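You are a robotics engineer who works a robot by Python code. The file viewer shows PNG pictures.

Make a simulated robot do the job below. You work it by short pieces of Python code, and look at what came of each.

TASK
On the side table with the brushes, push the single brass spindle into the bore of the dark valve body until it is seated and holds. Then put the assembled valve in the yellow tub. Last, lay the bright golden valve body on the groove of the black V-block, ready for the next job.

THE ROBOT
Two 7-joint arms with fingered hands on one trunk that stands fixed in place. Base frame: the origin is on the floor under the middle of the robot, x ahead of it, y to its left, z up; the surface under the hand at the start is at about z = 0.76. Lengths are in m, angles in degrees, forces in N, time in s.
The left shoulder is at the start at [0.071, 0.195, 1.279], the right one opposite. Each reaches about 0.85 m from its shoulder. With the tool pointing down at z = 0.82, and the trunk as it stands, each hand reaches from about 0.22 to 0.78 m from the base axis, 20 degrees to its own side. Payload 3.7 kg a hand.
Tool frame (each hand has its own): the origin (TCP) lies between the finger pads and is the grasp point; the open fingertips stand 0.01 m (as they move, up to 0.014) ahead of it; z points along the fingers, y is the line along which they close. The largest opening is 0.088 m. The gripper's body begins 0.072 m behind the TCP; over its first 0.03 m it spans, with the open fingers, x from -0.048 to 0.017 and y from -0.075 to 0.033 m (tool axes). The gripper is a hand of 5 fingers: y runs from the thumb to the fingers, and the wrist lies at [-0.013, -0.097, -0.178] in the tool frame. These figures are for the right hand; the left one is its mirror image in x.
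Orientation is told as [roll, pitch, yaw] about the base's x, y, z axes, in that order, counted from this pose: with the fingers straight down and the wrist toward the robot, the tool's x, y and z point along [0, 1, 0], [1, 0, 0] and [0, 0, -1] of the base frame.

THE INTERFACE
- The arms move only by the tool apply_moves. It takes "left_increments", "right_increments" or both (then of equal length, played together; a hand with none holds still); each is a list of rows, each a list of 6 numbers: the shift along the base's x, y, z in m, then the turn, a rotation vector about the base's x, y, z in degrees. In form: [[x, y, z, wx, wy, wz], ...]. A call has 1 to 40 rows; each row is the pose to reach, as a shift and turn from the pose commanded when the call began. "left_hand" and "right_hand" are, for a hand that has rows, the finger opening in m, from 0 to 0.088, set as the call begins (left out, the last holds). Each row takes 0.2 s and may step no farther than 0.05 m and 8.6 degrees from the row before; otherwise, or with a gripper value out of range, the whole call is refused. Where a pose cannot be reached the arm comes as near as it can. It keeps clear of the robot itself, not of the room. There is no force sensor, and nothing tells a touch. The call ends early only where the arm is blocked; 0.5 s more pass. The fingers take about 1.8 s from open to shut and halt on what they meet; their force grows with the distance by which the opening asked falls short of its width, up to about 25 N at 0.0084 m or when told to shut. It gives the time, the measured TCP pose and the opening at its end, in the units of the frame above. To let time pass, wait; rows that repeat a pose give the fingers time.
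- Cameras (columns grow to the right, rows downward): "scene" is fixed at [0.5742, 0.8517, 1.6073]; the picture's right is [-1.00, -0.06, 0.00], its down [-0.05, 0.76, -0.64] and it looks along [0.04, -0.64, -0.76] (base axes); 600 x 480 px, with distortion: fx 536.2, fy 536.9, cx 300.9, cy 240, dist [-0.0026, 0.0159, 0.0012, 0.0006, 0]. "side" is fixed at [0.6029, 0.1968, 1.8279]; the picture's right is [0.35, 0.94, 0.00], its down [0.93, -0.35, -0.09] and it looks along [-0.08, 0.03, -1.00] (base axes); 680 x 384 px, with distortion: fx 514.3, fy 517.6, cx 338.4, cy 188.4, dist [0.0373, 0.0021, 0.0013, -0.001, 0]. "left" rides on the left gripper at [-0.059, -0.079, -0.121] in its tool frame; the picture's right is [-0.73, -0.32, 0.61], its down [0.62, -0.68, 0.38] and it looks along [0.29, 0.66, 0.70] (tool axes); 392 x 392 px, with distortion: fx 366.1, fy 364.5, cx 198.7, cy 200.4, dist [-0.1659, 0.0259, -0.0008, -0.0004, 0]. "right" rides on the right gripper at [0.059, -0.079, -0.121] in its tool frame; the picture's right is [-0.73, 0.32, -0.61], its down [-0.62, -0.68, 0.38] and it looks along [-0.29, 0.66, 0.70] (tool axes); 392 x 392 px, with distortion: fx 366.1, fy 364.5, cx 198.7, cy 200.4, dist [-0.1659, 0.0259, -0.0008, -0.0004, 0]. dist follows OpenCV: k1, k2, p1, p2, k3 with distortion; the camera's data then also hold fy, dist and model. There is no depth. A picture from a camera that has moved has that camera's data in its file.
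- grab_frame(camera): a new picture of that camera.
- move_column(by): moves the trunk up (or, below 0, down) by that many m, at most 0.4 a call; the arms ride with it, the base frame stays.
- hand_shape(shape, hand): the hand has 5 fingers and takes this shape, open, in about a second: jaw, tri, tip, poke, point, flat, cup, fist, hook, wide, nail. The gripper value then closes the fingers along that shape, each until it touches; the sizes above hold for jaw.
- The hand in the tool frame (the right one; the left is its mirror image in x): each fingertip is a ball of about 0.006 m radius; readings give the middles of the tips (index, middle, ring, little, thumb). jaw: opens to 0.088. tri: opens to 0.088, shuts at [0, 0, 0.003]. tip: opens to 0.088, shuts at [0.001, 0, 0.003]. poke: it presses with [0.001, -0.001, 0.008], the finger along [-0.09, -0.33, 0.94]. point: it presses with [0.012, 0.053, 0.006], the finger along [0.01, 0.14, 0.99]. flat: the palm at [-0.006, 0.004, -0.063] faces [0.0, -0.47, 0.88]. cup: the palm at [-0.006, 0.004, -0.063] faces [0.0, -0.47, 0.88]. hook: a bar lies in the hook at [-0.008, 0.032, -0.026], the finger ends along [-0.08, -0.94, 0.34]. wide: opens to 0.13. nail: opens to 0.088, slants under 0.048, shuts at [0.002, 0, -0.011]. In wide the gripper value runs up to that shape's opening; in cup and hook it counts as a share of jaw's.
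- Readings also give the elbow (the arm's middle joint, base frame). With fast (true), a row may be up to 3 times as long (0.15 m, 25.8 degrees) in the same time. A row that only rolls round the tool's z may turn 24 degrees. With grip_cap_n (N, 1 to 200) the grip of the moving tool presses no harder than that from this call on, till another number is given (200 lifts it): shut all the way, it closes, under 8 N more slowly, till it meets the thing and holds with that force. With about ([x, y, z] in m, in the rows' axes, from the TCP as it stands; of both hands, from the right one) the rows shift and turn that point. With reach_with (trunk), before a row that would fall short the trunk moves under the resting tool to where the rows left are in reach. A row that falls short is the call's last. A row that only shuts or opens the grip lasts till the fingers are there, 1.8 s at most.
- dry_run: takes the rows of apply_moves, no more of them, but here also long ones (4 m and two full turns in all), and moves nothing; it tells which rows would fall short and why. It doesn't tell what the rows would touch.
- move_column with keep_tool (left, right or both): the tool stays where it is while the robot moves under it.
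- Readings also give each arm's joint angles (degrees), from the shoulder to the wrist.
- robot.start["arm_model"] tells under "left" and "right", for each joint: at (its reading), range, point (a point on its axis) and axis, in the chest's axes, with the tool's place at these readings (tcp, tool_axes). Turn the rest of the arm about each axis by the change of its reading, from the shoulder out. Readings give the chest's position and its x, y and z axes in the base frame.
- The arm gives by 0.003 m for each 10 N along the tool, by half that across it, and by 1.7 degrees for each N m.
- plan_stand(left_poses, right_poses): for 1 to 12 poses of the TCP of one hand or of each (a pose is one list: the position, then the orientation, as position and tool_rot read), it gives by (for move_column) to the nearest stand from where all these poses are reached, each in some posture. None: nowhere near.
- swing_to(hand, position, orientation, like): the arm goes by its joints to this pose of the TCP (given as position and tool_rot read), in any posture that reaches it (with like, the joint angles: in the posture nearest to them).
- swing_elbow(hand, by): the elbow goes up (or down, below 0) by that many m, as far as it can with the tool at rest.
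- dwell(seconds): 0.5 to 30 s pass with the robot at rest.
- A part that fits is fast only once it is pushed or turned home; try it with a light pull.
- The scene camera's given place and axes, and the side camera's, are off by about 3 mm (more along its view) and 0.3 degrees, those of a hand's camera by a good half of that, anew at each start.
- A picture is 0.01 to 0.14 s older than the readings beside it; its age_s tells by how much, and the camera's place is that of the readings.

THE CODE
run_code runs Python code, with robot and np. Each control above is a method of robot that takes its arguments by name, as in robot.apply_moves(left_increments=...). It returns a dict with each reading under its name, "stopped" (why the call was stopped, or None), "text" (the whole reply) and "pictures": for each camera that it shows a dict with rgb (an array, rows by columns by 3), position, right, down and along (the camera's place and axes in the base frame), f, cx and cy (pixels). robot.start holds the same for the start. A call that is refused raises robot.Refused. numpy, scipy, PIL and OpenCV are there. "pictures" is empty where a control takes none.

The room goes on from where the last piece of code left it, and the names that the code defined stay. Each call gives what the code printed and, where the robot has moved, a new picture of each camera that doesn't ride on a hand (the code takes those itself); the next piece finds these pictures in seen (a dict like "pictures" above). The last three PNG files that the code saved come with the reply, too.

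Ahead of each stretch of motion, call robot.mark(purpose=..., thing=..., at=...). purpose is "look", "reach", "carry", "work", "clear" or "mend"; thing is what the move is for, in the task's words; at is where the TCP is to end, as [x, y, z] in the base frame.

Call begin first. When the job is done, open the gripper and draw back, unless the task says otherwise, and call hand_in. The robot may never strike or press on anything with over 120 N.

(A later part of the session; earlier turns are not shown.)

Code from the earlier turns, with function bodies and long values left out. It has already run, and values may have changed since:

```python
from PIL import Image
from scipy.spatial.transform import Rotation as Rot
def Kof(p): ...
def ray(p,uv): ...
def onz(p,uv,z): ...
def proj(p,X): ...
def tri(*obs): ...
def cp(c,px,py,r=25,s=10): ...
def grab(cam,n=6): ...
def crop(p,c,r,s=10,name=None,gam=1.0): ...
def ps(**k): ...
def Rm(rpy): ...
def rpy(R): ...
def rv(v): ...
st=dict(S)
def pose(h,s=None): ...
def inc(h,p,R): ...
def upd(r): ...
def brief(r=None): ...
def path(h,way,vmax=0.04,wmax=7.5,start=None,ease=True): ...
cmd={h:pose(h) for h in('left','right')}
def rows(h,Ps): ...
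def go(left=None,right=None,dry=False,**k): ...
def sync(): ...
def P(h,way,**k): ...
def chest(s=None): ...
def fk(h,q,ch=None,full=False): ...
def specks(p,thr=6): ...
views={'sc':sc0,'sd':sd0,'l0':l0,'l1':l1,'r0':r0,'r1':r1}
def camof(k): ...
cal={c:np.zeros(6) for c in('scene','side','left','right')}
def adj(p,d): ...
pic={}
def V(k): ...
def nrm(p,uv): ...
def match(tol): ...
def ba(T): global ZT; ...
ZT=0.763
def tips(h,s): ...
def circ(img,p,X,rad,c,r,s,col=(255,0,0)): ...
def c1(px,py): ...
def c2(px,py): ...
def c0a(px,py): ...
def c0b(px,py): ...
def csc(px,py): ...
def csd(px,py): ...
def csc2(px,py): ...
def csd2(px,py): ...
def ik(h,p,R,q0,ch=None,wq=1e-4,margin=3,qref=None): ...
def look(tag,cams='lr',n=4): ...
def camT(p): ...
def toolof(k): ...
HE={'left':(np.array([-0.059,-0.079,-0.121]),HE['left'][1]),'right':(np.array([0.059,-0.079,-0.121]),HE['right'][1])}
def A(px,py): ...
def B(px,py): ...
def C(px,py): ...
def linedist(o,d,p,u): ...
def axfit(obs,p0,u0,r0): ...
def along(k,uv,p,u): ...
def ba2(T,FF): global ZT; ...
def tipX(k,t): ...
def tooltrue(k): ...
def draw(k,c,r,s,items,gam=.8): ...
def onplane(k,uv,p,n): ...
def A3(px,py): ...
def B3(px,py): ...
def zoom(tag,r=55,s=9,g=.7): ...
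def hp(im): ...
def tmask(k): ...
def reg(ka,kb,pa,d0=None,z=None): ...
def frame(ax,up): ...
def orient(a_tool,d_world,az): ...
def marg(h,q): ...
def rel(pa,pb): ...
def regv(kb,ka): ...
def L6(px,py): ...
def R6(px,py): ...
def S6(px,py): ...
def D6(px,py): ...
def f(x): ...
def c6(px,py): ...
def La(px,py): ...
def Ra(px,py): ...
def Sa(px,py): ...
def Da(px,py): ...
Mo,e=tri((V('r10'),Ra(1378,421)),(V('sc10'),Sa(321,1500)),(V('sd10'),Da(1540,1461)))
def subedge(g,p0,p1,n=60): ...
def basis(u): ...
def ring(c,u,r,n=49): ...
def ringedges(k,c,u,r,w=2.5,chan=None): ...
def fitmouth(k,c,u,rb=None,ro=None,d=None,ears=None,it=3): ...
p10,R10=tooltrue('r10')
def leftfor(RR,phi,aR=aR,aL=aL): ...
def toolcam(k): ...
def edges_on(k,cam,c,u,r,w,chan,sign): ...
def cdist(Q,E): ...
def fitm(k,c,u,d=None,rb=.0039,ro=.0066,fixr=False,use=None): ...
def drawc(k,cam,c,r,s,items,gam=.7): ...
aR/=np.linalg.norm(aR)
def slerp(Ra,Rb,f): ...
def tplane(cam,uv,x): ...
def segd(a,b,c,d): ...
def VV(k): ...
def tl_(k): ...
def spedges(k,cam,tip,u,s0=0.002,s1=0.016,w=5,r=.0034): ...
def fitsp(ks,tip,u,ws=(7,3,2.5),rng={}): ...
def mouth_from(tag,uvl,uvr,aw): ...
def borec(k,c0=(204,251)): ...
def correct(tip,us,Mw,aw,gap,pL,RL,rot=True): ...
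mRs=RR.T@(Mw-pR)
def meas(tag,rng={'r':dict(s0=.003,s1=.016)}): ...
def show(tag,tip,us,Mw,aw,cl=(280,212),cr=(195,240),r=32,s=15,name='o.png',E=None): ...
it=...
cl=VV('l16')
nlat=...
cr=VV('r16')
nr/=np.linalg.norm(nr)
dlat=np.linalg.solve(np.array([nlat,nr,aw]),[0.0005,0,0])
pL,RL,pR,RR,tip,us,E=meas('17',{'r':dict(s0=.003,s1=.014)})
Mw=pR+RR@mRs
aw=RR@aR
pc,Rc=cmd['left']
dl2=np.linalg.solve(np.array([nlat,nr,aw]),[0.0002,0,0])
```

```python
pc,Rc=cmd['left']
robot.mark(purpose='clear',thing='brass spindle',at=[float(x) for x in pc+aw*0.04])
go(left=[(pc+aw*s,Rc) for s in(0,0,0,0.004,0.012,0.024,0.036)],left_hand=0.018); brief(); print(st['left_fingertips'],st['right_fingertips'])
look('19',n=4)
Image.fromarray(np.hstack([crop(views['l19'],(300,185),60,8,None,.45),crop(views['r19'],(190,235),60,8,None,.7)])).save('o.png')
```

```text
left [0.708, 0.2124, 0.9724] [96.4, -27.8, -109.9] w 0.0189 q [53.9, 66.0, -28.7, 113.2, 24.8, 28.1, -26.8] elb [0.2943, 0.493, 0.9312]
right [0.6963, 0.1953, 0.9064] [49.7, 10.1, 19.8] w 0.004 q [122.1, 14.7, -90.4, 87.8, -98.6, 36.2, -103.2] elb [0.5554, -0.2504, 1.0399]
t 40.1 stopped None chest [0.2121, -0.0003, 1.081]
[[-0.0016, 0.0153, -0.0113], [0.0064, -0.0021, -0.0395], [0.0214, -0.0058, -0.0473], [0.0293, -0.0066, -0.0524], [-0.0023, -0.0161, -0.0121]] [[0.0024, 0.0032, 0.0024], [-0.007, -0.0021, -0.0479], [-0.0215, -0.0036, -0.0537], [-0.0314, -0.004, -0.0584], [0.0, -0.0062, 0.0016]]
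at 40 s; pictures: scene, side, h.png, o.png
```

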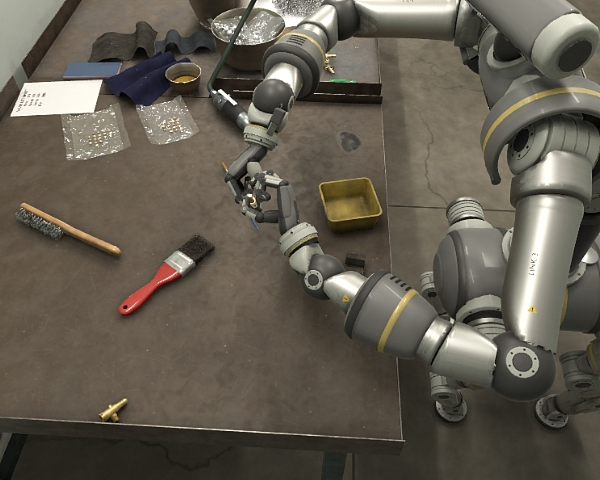

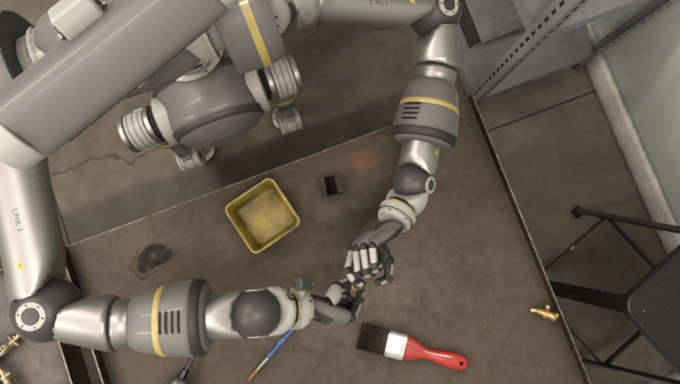

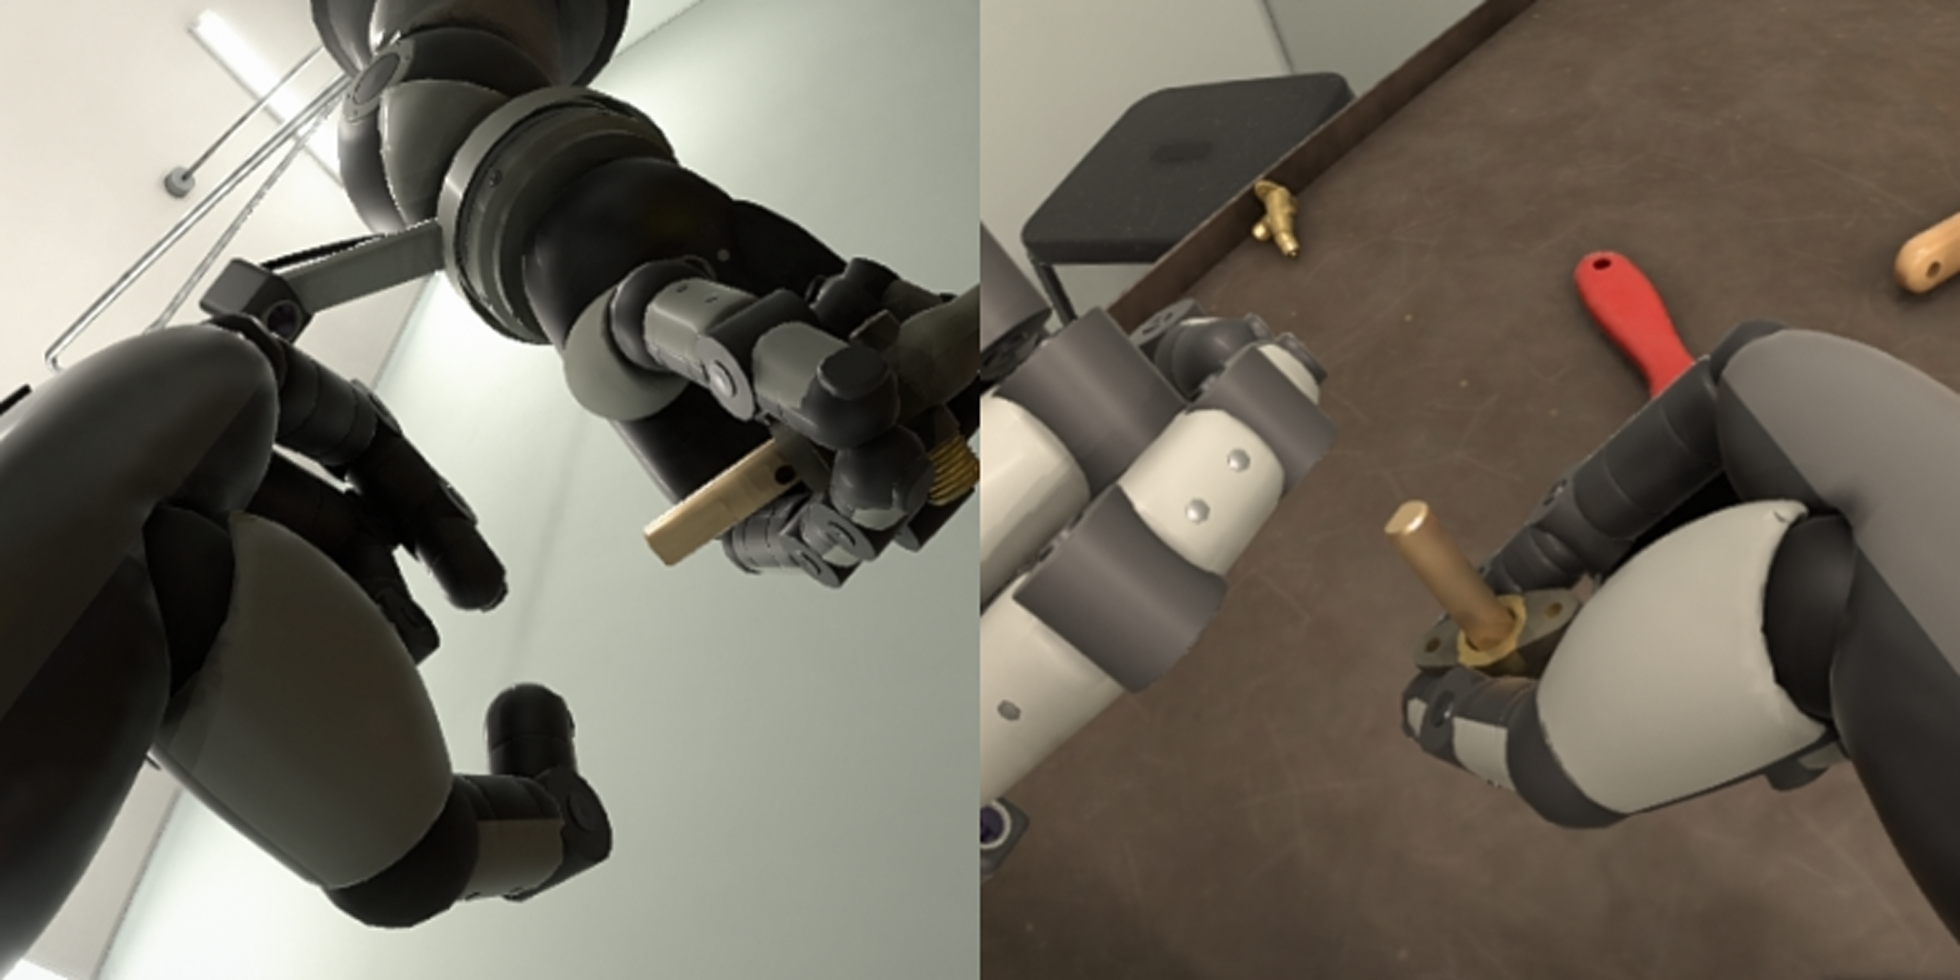

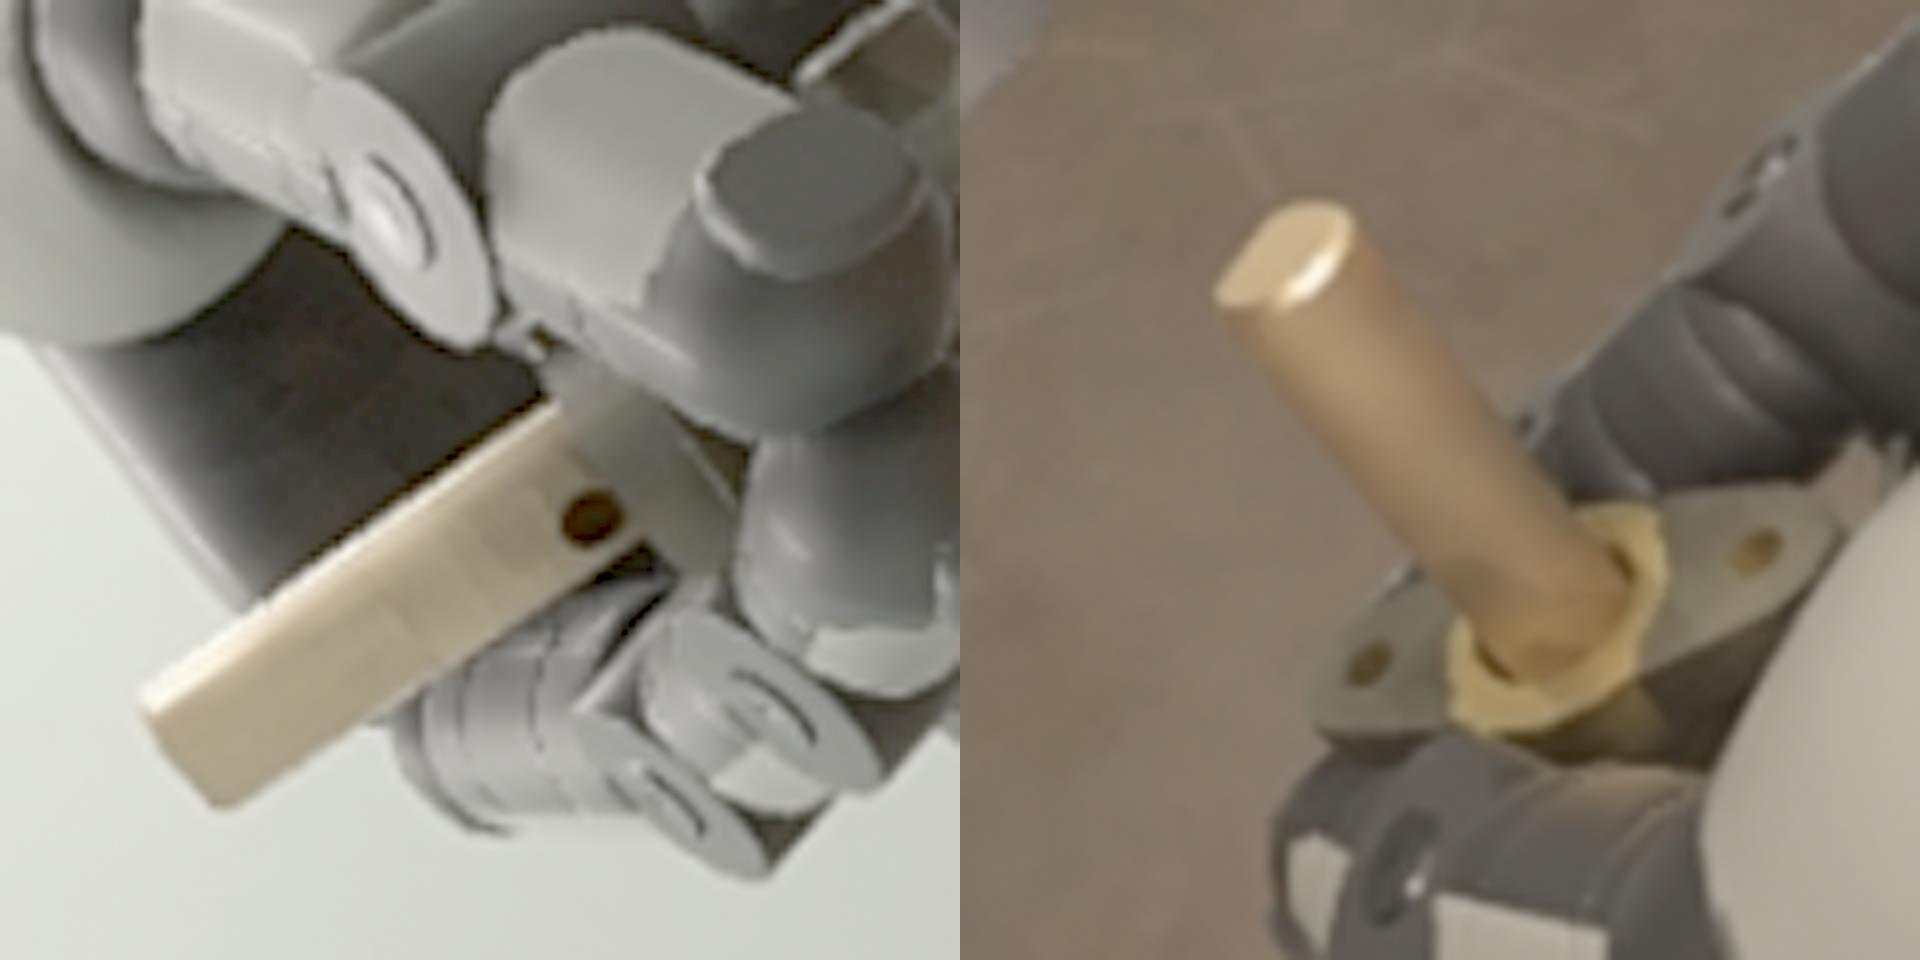

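```python
pL,RL=toolof('l19'); pR,RR=toolof('r19')
def Lz(px,py): return cp((300,185),px,py,60,8)
def Rz(px,py): return cp((190,235),px-960,py,60,8)
top,e=tri((VV('l19'),Lz(180,757)),(VV('r19'),Rz(1284,255))); print(RR.T@(top-pR),e)
t_,u_,rr,res,E=fitsp(['l19','r19'],top,RR@aR,ws=(4,2.5,2),rng={'l':dict(s0=.003,s1=.02),'r':dict(s0=.003,s1=.018)})
print(RR.T@(t_-pR),RR.T@u_,rr,res)
aR=RR.T@u_; topR=RR.T@(t_-pR)
o,d=ray(toolcam('r19'),Rz(1556,617)); s_=np.linalg.lstsq(np.array([-aR,-d]).T,o-topR,rcond=None)[0]; mRs=topR-aR*s_[0]; print('out',s_[0],mRs)
# nozzle from the earlier left view
pL8,RL8=toolof('l18'); pR8,RR8=toolof('r18')
nz=onplane('l10',La(825,575),Mo,np.cross(R10@aR,R10@np.array([0,0.2,-1.]))); nzR=R10.T@(nz-p10); print('nozzle end',nzR,(nzR-mRs)@aR)
for pos in([0.68,0.24],[0.67,0.27]):
  for yaw in(15,30):
    Rn=Rm([68,0,yaw]); a=Rn@aR; Mn=np.r_[pos,ZT]+a*0.0475; pn=Mn-Rn@mRs
    qr,er=ik('right',pn,Rn,st['right_joint angles']); pts=fk('right',qr,full=True)[2]
    print(pos,yaw,a.round(2),qr.round(0),round(er,4),'wr',pts[5].round(3),'elb',pts[3].round(3),'cam',(pn+Rn@HE['right'][0]).round(3))
    fd=np.array([0.09,-0.33,0.94]); fd/=np.linalg.norm(fd); fp=np.array([-0.001,-0.001,0.008])
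    for yl in(-30,-60,-90):
        Rl0=Rm([0,0,yl]); ax=np.cross(Rl0@fd,-a); Rl_=Rot.from_rotvec(ax/np.linalg.norm(ax)*np.arcsin(np.linalg.norm(ax))).as_matrix()@Rl0
        pl_=Mn+a*0.015-Rl_@fp; ql,el_=ik('left',pl_,Rl_,st['left_joint angles']); ptl=fk('left',ql,full=True)[2]
        print('    L',yl,rpy(Rl_).round(0),ql.round(0),round(el_,4),'wr',ptl[5].round(3),'cam',(pl_+Rl_@HE['left'][0]).round(3))
```

```text
[ 0.0309 -0.0002 -0.0245] [0.0011, 0.0011]
[ 0.031   0.     -0.0242] [ 0.9534 -0.0129 -0.3016] [0.0038 0.003 ] 6.929229539253496e-05
out 0.02647415461993414 [ 0.0058  0.0004 -0.0162]
nozzle end [-0.0397  0.0013 -0.005 ] -0.04673136903334458
[0.68, 0.24] 15 [-0.03  0.07  1.  ] [  87.    7.  -74.   82. -136.   20.  -99.] 0.0 wr [0.625 0.067 0.851] elb [ 0.487 -0.209  0.858] cam [0.622 0.148 0.896]
    L -30 [ -8. -23. -28.] [ 59.  74. -34. 118.  71. -26.  10.] 0.0 wr [0.556 0.354 0.953] cam [0.55  0.268 0.917]
    L -60 [ -6. -24. -59.] [ 85.  72. -59.  99. 131. -43. -61.] 0.0 wr [0.623 0.4   0.952] cam [0.575 0.329 0.914]
    L -90 [ -3. -23. -90.] [-25. 143.   9.  79.  29.  70.  49.] 0.0 wr [0.704 0.406 0.954] cam [0.629 0.369 0.913]
[0.68, 0.24] 30 [-0.05  0.06  1.  ] [  96.    6.  -82.   71.  -67.   20. -161.] 0.0 wr [0.672 0.059 0.851] elb [ 0.515 -0.203  0.899] cam [0.648 0.136 0.896]
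    L -30 [ -7. -23. -28.] [ 58.  74. -34. 118.  69. -26.  11.] 0.0 wr [0.553 0.353 0.952] cam [0.547 0.267 0.915]
    L -60 [ -5. -24. -60.] [ 80.  71. -53. 100. 127. -44. -59.] 0.0 wr [0.62  0.398 0.952] cam [0.573 0.328 0.913]
    L -90 [ -2. -23. -91.] [-25. 142.  10.  80.  28.  68.  49.] 0.0 wr [0.7   0.403 0.956] cam [0.626 0.367 0.913]
[0.67, 0.27] 15 [-0.03  0.07  1.  ] [  85.    3.  -72.   79. -141.   21.  -97.] 0.0 wr [0.615 0.097 0.851] elb [ 0.481 -0.181  0.852] cam [0.612 0.178 0.896]
    L -30 [ -8. -23. -28.] [ 55.  80. -32. 117.  83. -21.  -1.] 0.0 wr [0.546 0.384 0.953] cam [0.54  0.298 0.917]
    L -60 [ -6. -24. -59.] [ 67.  70. -35.  98. -55.  52. 120.] 0.0 wr [0.613 0.43  0.951] cam [0.565 0.359 0.914]
    L -90 [ -3. -23. -90.] [ 83.  57. -42.  78. -53.  86. 100.] 0.0 wr [0.694 0.436 0.954] cam [0.619 0.399 0.913]
[0.67, 0.27] 30 [-0.05  0.06  1.  ] [  90.    1.  -74.   69.  -82.   24. -154.] 0.0 wr [0.662 0.089 0.851] elb [ 0.5   -0.173  0.876] cam [0.638 0.166 0.896]
    L -30 [ -7. -23. -28.] [ 53.  80. -31. 117.  81. -21.   0.] 0.0 wr [0.543 0.383 0.952] cam [0.537 0.297 0.915]
    L -60 [ -5. -24. -60.] [ 72.  73. -43.  99. -51.  48. 117.] 0.0 wr [0.61  0.428 0.952] cam [0.563 0.358 0.913]
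    L -90 [ -2. -23. -91.] [ 86.  59. -48.  79. -51.  83.  98.] 0.0 wr [0.69  0.433 0.956] cam [0.616 0.397 0.913]
at 40 s; pictures: none, as the robot has not moved
```

```python
RRp=Rm([62,2,22]); a=RRp@aR; Mp=np.r_[0.70,0.255,ZT]+a*0.0475+[0,0,0.008]; pRp=Mp-RRp@mRs; print(a,pRp)
def leftpoke(a,yl):
    Rl0=Rm([0,0,yl]); ax=np.cross(Rl0@fd,-a); return Rot.from_rotvec(ax/np.linalg.norm(ax)*np.arcsin(np.linalg.norm(ax))).as_matrix()@Rl0
RLp=leftpoke(a,-22); pLp=Mp+a*(0.0255+0.03)-RLp@fp; print(rpy(RLp),pLp)
pl,Rl=cmd['left']
PsL=P('left',[([0.715,0.275,0.975],slerp(Rl,RLp,0.25)),([0.705,0.30,0.92],slerp(Rl,RLp,0.75)),(pLp,RLp)],vmax=0.025,wmax=7.5)
PsR=[cmd['right']]*1+P('right',[(pRp,RRp)],vmax=0.011,wmax=2)
n=max(len(PsL),len(PsR)); print(len(PsL),len(PsR))
HL=np.array([[x,y,z] for x in(-0.02,0.015,0.048) for y,z in((0.0,0.005),(0.035,-0.03),(0.03,-0.07),(-0.045,-0.04),(0,-0.11),(-0.04,-0.14))]+[HE['left'][0]])
HR=HL*[-1,1,1]; HR=np.vstack([HR,topR]); ql=st['left_joint angles']; qr=st['right_joint angles']
for i in range(n):
    (p1,R1),(p2_,R2_)=PsL[min(i,len(PsL)-1)],PsR[min(i,len(PsR)-1)]
    D=np.linalg.norm((HL@R1.T+p1)[:,None]-(HR@R2_.T+p2_)[None],axis=2)
    ql,e=ik('left',p1,R1,ql); qr,e2=ik('right',p2_,R2_,qr)
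    print(i,D.min().round(3),D[:,-2].min().round(3),D[:,-1].min().round(3),ql.round(0),qr.round(0),(p1+R1@HE['left'][0]).round(2))
r=go(left=PsL,right=PsR,dry=True)
```

```text
[-0.048   0.1761  0.9832] [0.6926 0.2738 0.802 ]
[-14.9504 -25.0645 -16.3362] [0.6937 0.2767 0.8765]
15 14
0 0.021 0.091 0.021 [ 53.  68. -27. 114.  27.  27. -25.] [ 122.   15.  -90.   88.  -99.   36. -103.] [0.61 0.29 0.88]
1 0.033 0.098 0.033 [ 50.  70. -25. 114.  33.  25. -22.] [ 121.   14.  -91.   88. -100.   35. -102.] [0.6  0.3  0.89]
2 0.047 0.103 0.047 [ 48.  73. -22. 115.  38.  22. -19.] [ 120.   14.  -91.   87. -101.   33. -102.] [0.59 0.31 0.9 ]
3 0.061 0.112 0.061 [ 46.  77. -20. 115.  43.  20. -15.] [ 118.   13.  -91.   86. -102.   31. -102.] [0.58 0.32 0.91]
4 0.06 0.111 0.06 [ 43.  77. -17. 116.  48.  16. -14.] [ 117.   12.  -91.   85. -104.   29. -102.] [0.57 0.32 0.91]
5 0.058 0.111 0.058 [ 40.  78. -14. 118.  53.  12. -12.] [ 116.   11.  -92.   84. -105.   27. -102.] [0.57 0.32 0.92]
6 0.058 0.112 0.058 [ 38.  78. -11. 118.  57.   7. -10.] [ 114.   10.  -92.   83. -106.   25. -103.] [0.56 0.31 0.92]
7 0.057 0.114 0.057 [ 37.  78.  -9. 119.  60.   2.  -7.] [ 113.    9.  -92.   81. -106.   24. -103.] [0.56 0.31 0.93]
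8 0.057 0.117 0.057 [ 36.  79.  -8. 119.  63.  -3.  -4.] [ 112.    8.  -92.   80. -107.   22. -104.] [0.55 0.31 0.94]
9 0.058 0.12 0.058 [ 37.  79.  -8. 119.  66.  -7.  -1.] [ 110.    7.  -93.   78. -107.   19. -105.] [0.55 0.31 0.95]
10 0.059 0.124 0.059 [ 40.  80. -10. 118.  71. -11.   2.] [ 109.    6.  -93.   76. -106.   17. -107.] [0.55 0.31 0.95]
11 0.052 0.118 0.052 [ 42.  77. -11. 118.  70. -18.   7.] [ 108.    5.  -93.   74. -105.   15. -109.] [0.55 0.3  0.96]
12 0.048 0.108 0.048 [ 45.  75. -12. 118.  70. -24.  11.] [ 106.    4.  -93.   72. -103.   14. -112.] [0.56 0.3  0.96]
13 0.043 0.1 0.043 [ 47.  73. -14. 118.  71. -29.  15.] [ 106.    3.  -93.   71. -101.   12. -115.] [0.56 0.29 0.96]
14 0.035 0.099 0.035 [ 49.  72. -15. 117.  71. -32.  17.] [ 106.    3.  -93.   71. -101.   12. -115.] [0.56 0.29 0.96]
every row is in reach
left fingertips at the last pose, as now bent (base frame): [[0.703, 0.275, 0.891], [0.681, 0.298, 0.907], [0.681, 0.314, 0.908], [0.682, 0.324, 0.91], [0.675, 0.283, 0.879]]
right fingertips at the last pose, as now bent (base frame): [[0.695, 0.277, 0.803], [0.709, 0.231, 0.819], [0.711, 0.219, 0.81], [0.713, 0.211, 0.803], [0.687, 0.272, 0.802]]
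at 40 s; pictures: scene, side
```

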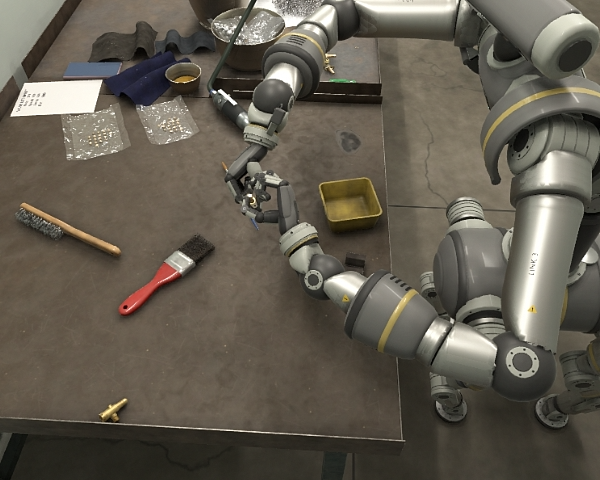

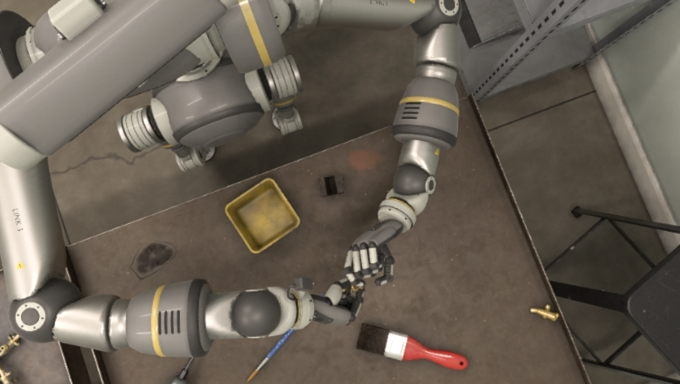

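```python
robot.mark(purpose='carry',thing='dark valve body with the spindle, to stand on the table for pressing',at=[float(x) for x in pRp])
go(left=PsL,right=PsR); brief()
robot.mark(purpose='reach',thing='end of the brass spindle',at=[float(x) for x in pLp])
upd(robot.hand_shape(shape='poke',hand='left')); print(st['left_fingertips'],st['left_grip_width'],st['right_fingertips'])
look('20',n=4); views['sc20']=grab('scene');views['sd20']=grab('side')
```

```text
!! left err 0.0034789691921184684 time_s: 43.5
left_position: [0.6948, 0.2754, 0.8734]
left_tool_rot: [-15.2, -25.0, -16.2]
left_grip_width: 0.0189
left_shape: nail
left_fingertips: [[-0.0016, 0.0153, -0.0113], [0.0064, -0.0021, -0.0395], [0.0214, -0.0058, -0.0473], [0.0293, -0.0066, -0.0524], [-0.0023, -0.0161, -0.0121]]
left_joint angles: [49.5, 71.0, -15.5, 116.9, 71.0, -32.6, 16.9]
left_elbow: [0.2784, 0.5046, 0.9596]
right_position: [0.6933, 0.2735, 0.8034]
right_tool_rot: [61.9, 2.2, 22.1]
right_grip_width: 0.004
right_shape: tip
right_fingertips: [[0.0024, 0.0032, 0.0024], [-0.007, -0.0021, -0.0479], [-0.0215, -0.0036, 
left [0.6948, 0.2754, 0.8734] [-15.2, -25.0, -16.2] w 0.0189 q [49.5, 71.0, -15.5, 116.9, 71.0, -32.6, 16.9] elb [0.2784, 0.5046, 0.9596]
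right [0.6933, 0.2735, 0.8034] [61.9, 2.2, 22.1] w 0.004 q [105.7, 3.5, -92.8, 71.2, -99.8, 13.2, -116.0] elb [0.5366, -0.1863, 0.9452]
t 43.5 stopped None chest [0.2121, -0.0003, 1.081]
[[-0.0012, 0.0059, 0.0035], [0.008, -0.0029, -0.0363], [0.0216, -0.0052, -0.0413], [0.0315, -0.0071, -0.0477], [-0.009, 0.0011, -0.0331]] 0.0 [[0.0024, 0.0032, 0.0024], [-0.007, -0.0021, -0.0479], [-0.0215, -0.0036, -0.0537], [-0.0314, -0.004, -0.0584], [0.0, -0.0062, 0.0016]]
at 45 s; pictures: scene, side, h.png
```

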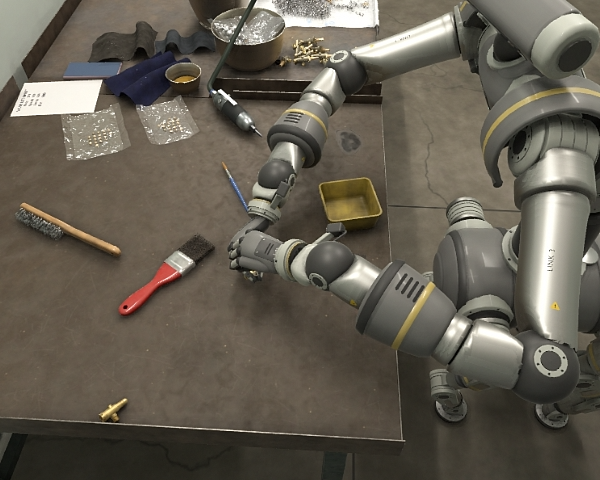

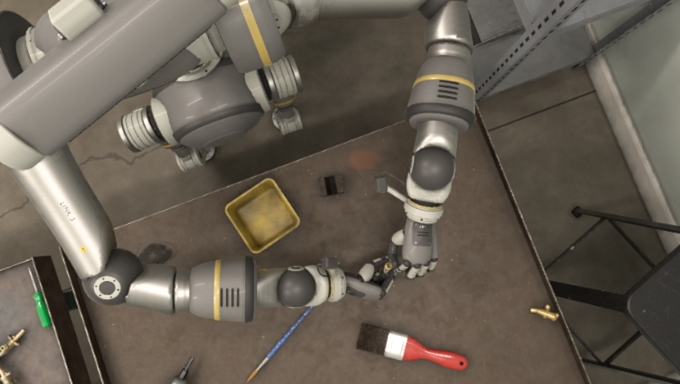

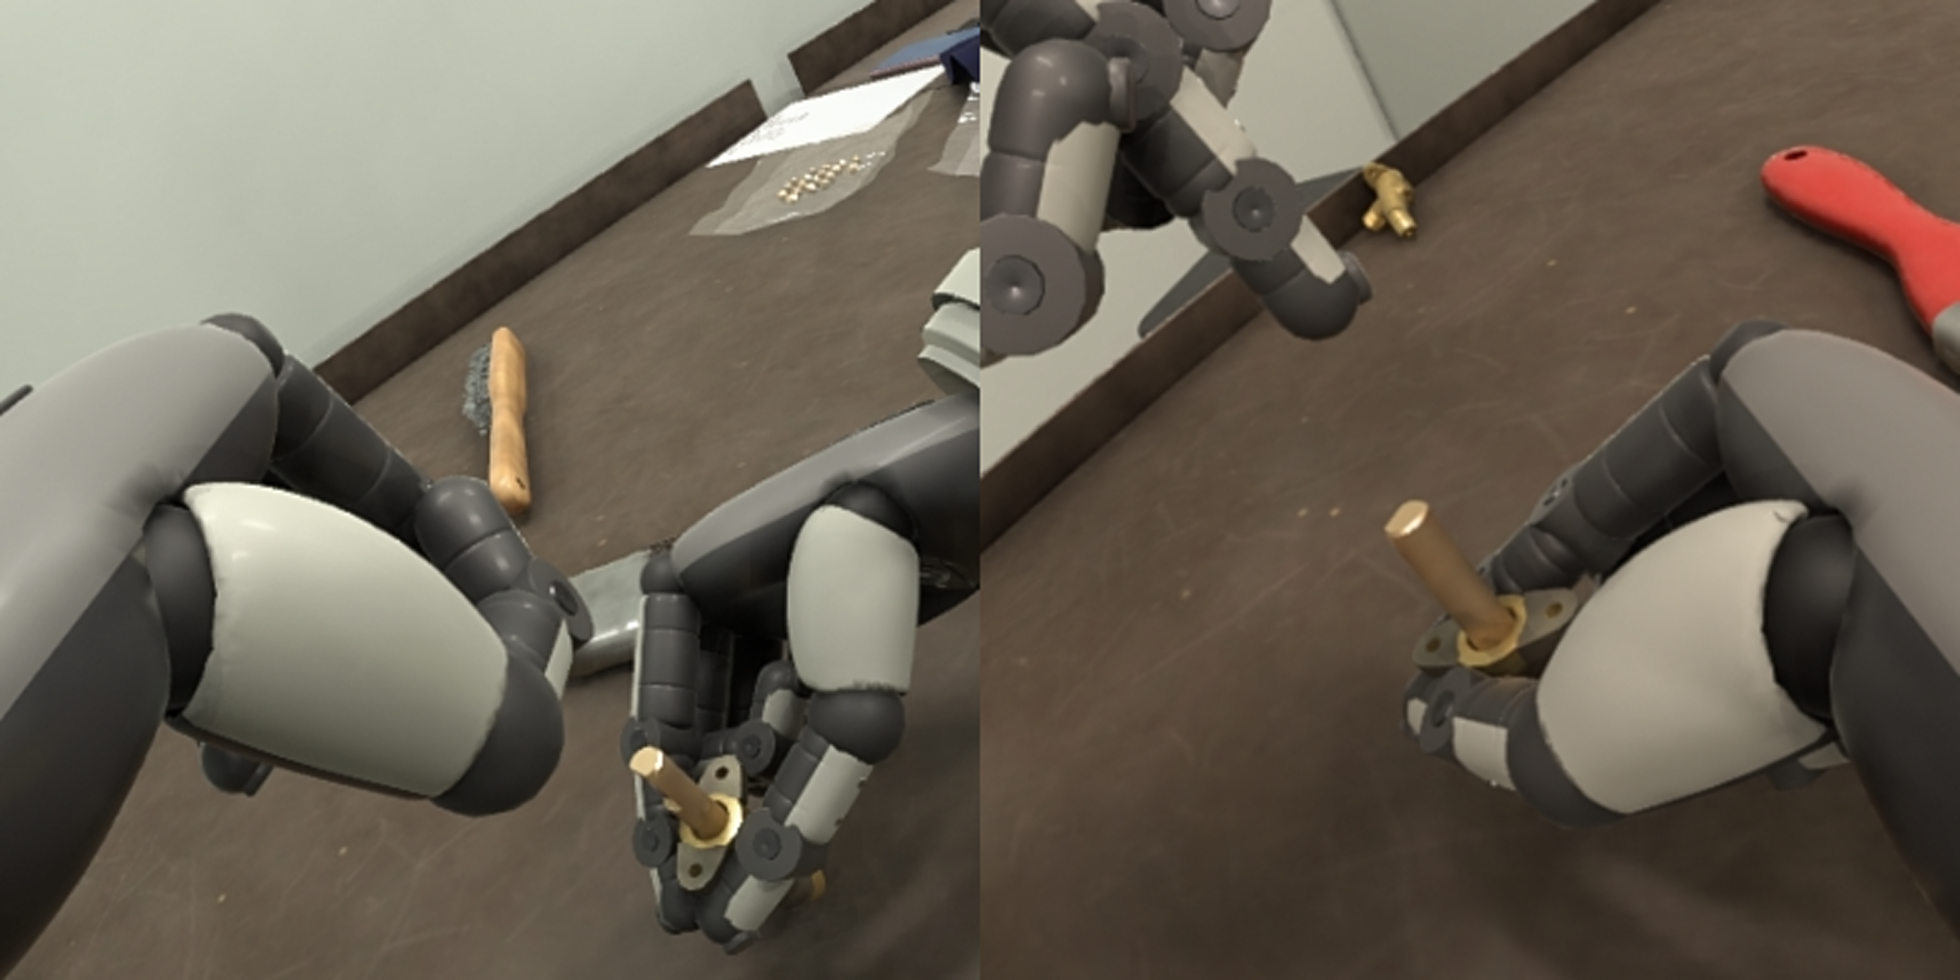

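```python
regv('r20','r6')
pR,RR=tooltrue('r20'); pL,RL=toolof('l20')
def topmeas(tag,uvl,uvr):
    pR,RR=toolof('r'+tag); cl=adj(views['l'+tag],cal['left']); cr=adj(views['r'+tag],cal['right'])
    X,e=tri((cl,uvl),(cr,uvr)); return X,e,RR.T@(X-pR)
print(topmeas('20',c6(648,763),c6(1407-980,518)))
print('mouth',topmeas('20',c6(709,820),c6(1493-980,630)))
print('ears',topmeas('20',c6(695,870),c6(1434-980,645)),topmeas('20',c6(722,773),c6(1553-980,608)))
Mw=pR+RR@mRs; aw=RR@aR; nzw=pR+RR@nzR; print(Mw,aw,nzw)
X=pL+RL@np.array([-0.001,0.006,0.0033]); cr=adj(views['r20'],cal['right']); cl=adj(views['l20'],cal['left'])
im=crop(views['r20'],(130,110),40,11,None,.7).copy(); circ(im,cr,X,.0055,(130,110),40,11,(0,255,0))
im2=drawc('l20',cl,(295,335),40,11,[(ring(nzw,aw,.004),(0,255,0))],.6)
Image.fromarray(np.vstack([np.hstack([im,im2]),np.hstack([crop(views['sc20'],(255,265),22,20,None,.6),crop(views['sd20'],(390,268),22,20,None,.6)])])).save('o.png')
```

```text
r20 n 1098 corr 0.75 [-4.1 -4.5 -0.7] [-1.11  1.18 -0.67] tool [0.6921 0.2736 0.8048]
(array([0.6959, 0.2677, 0.8396]), [0.0003, 0.0003], array([ 0.0292, -0.0001, -0.0235]))
mouth (array([0.6969, 0.2634, 0.8154]), [0.0002, 0.0002], array([ 0.0057,  0.0002, -0.0159]))
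ears (array([0.6907, 0.2725, 0.8138]), [0.0001, 0.0001], array([ 0.0093, -0.002 , -0.0057])) (array([0.7029, 0.2547, 0.8176]), [0.0002, 0.0002], array([ 0.0029,  0.0024, -0.0262]))
[0.6973 0.2636 0.8178] [-0.0442  0.2072  0.9773] [0.7009 0.2513 0.7728]
at 45 s; pictures: o.png
```

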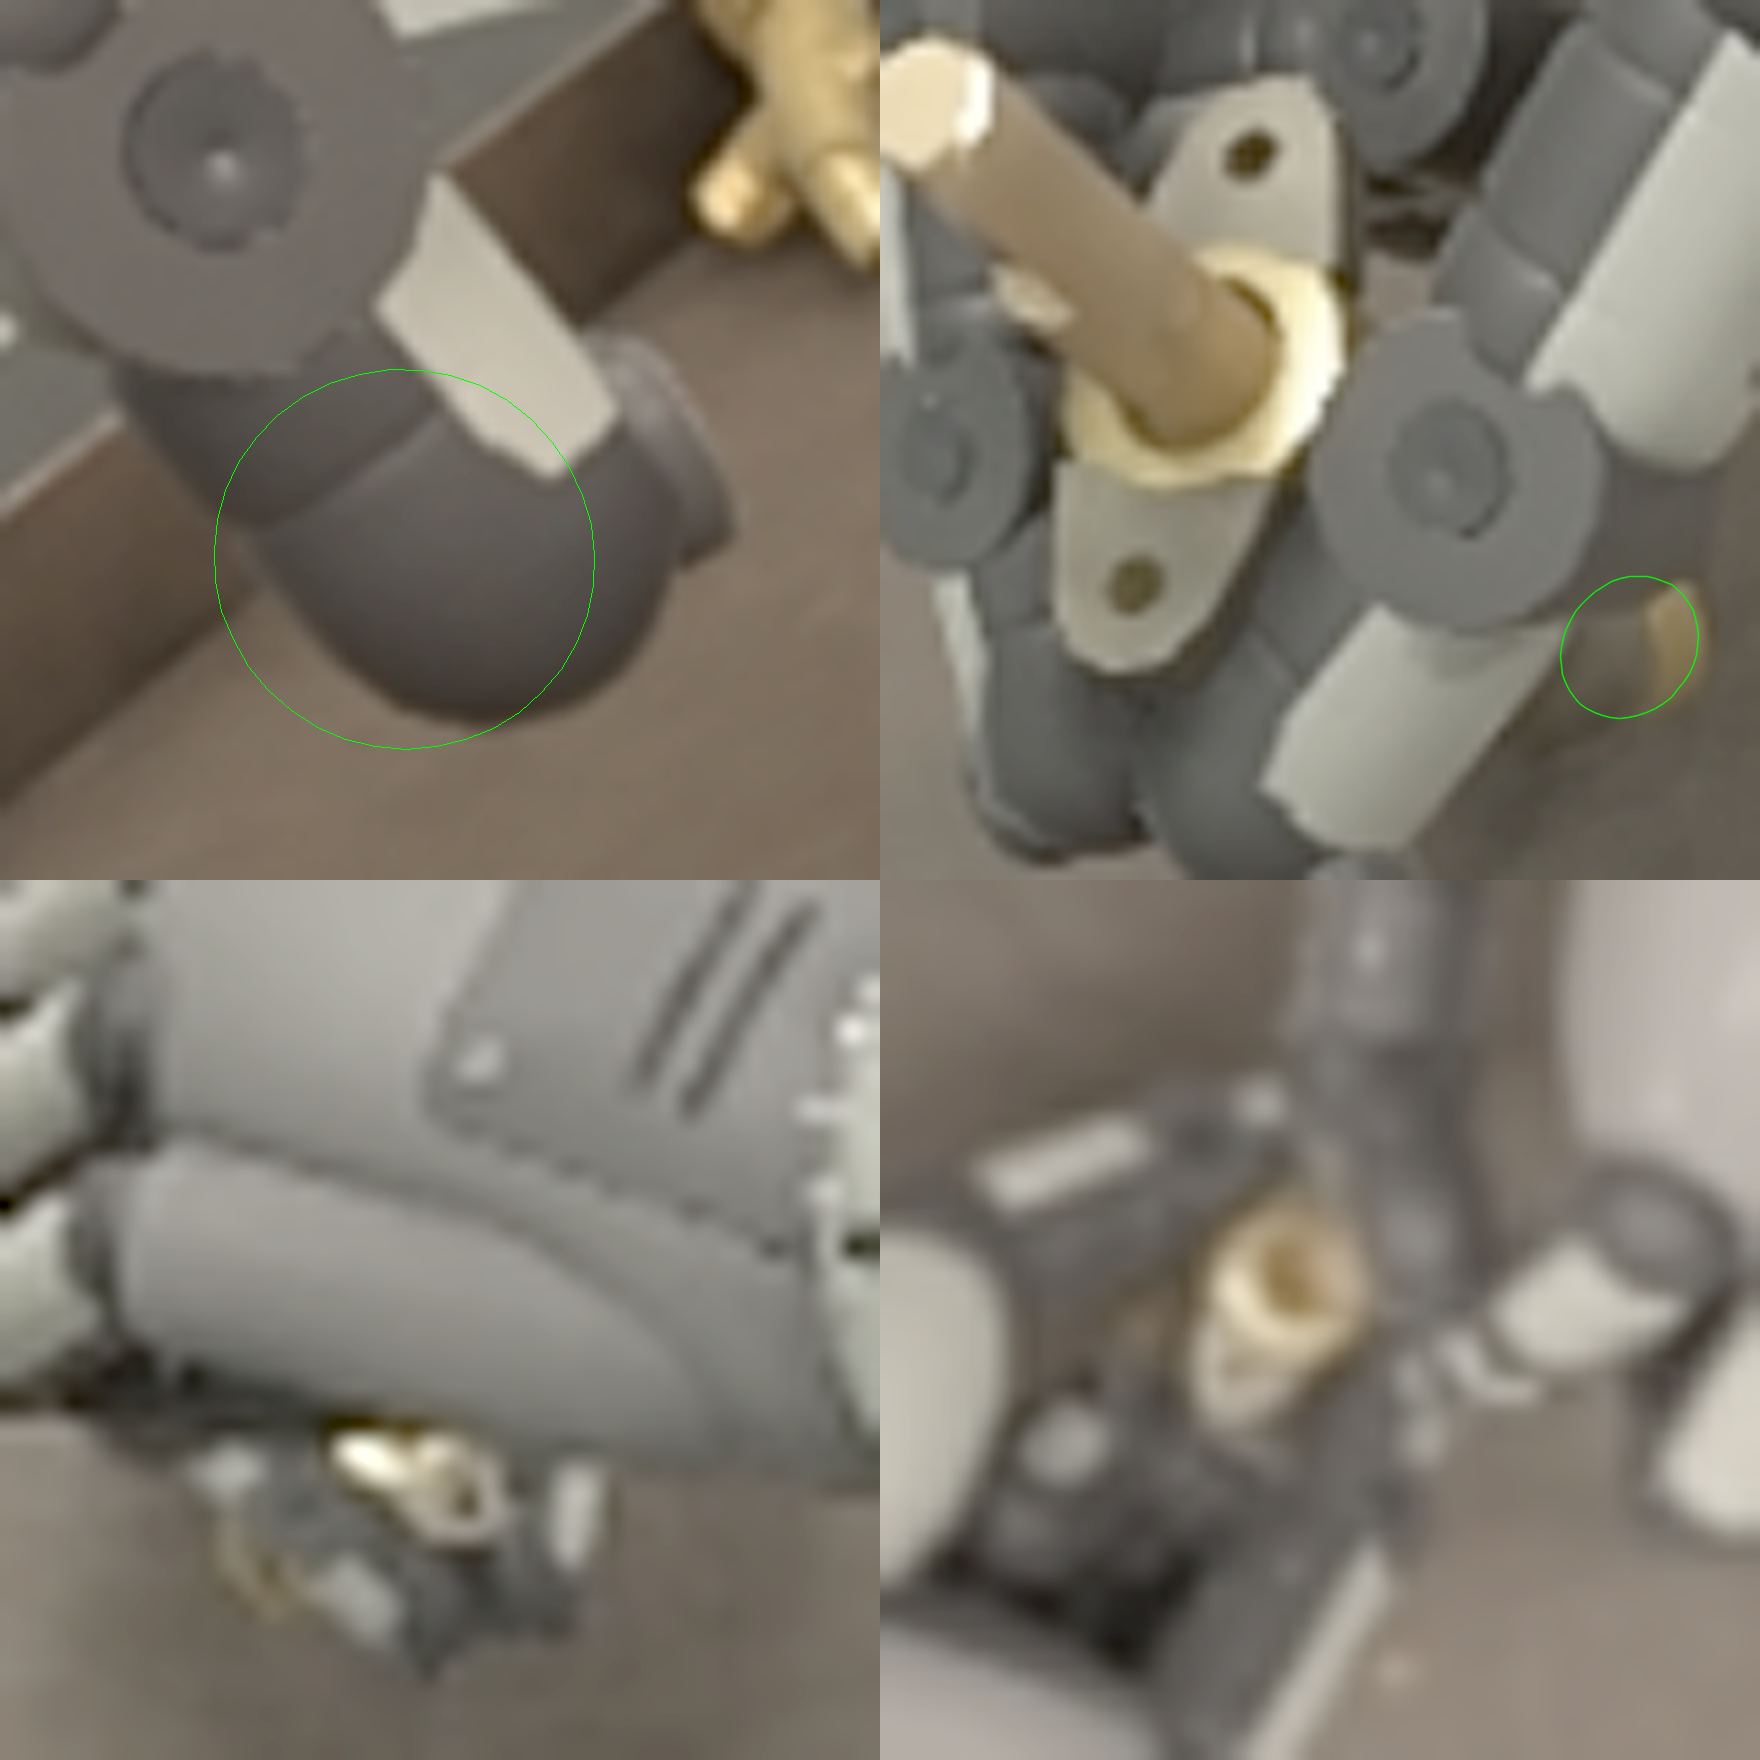

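```python
pic.pop('r20')
def ballpos(tag,uv):
    pL,RL=toolof('l'+tag); cr=adj(views['r'+tag],cal['right']); o,d=ray(cr,uv); n=RL[:,0]; X0=pL+RL@np.array([-0.001,0.006,0.0033])
    return o+d*((X0-o)@n)/(d@n)
ball=ballpos('20',cp((130,110),490,535,40,11)); print(ball,RL.T@(ball-pL))
topw,_,_=topmeas('20',c6(648,763),c6(1407-980,518)); pR,RR=toolof('r20')
aR=np.array([0.0235,-0.0003,-0.0076]); aR/=np.linalg.norm(aR); aw=RR@aR
dR=np.array([0,0,-0.0085]); dL=topw+dR+aw*(0.0055+0.004)-ball; print(dL)
pl,Rl=cmd['left']; pr,Rr=cmd['right']
robot.mark(purpose='reach',thing='end of the brass spindle',at=[float(x) for x in pl+dL])
go(left=[(pl+dL+aw*s,Rl) for s in(0.027,0.018,0.01,0.004,0,0)],right=[(pr+dR*f,Rr) for f in(.35,.7,.9,1,1,1)]); brief()
look('21',n=4)
Image.fromarray(np.hstack([crop(views['l21'],(260,285),60,8,None,.6),crop(views['r21'],(180,220),60,8,None,.7)])).save('o.png')
```

```text
[0.7028 0.2716 0.873 ] [-0.001  0.008  0.005]
[-0.0074 -0.0023 -0.0325]
!! left err 0.0032511089319092845 time_s: 46.5
left_position: [0.6865, 0.2744, 0.8407]
left_tool_rot: [-15.1, -25.2, -16.3]
left_grip_width: 0.0
left_shape: poke
left_fingertips: [[-0.002, 0.0013, 0.0026], [0.0075, -0.004, -0.0391], [0.0207, -0.0057, -0.0456], [0.031, -0.0074, -0.0523], [-0.0043, -0.0036, -0.0345]]
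left_joint angles: [44.1, 70.5, -15.5, 116.8, 67.9, -28.0, 16.6]
left_elbow: [0.2696, 0.5062, 0.9538]
right_position: [0.6922, 0.2725, 0.7947]
right_tool_rot: [61.9, 2.2, 22.1]
right_grip_width: 0.004
right_shape: tip
right_fingertips: [[0.0024, 0.0032, 0.0024], [-0.007, -0.0021, -0.0479], [-0.0215, -0.0036, -0.0537
left [0.6865, 0.2744, 0.8407] [-15.1, -25.2, -16.3] w 0.0 q [44.1, 70.5, -15.5, 116.8, 67.9, -28.0, 16.6] elb [0.2696, 0.5062, 0.9538]
right [0.6922, 0.2725, 0.7947] [61.9, 2.2, 22.1] w 0.004 q [105.0, 3.2, -93.1, 70.1, -97.6, 12.5, -118.9] elb [0.5332, -0.1839, 0.9427]
t 46.5 stopped None chest [0.2122, -0.0002, 1.0809]
at 47 s; pictures: scene, side, h.png, o.png
```

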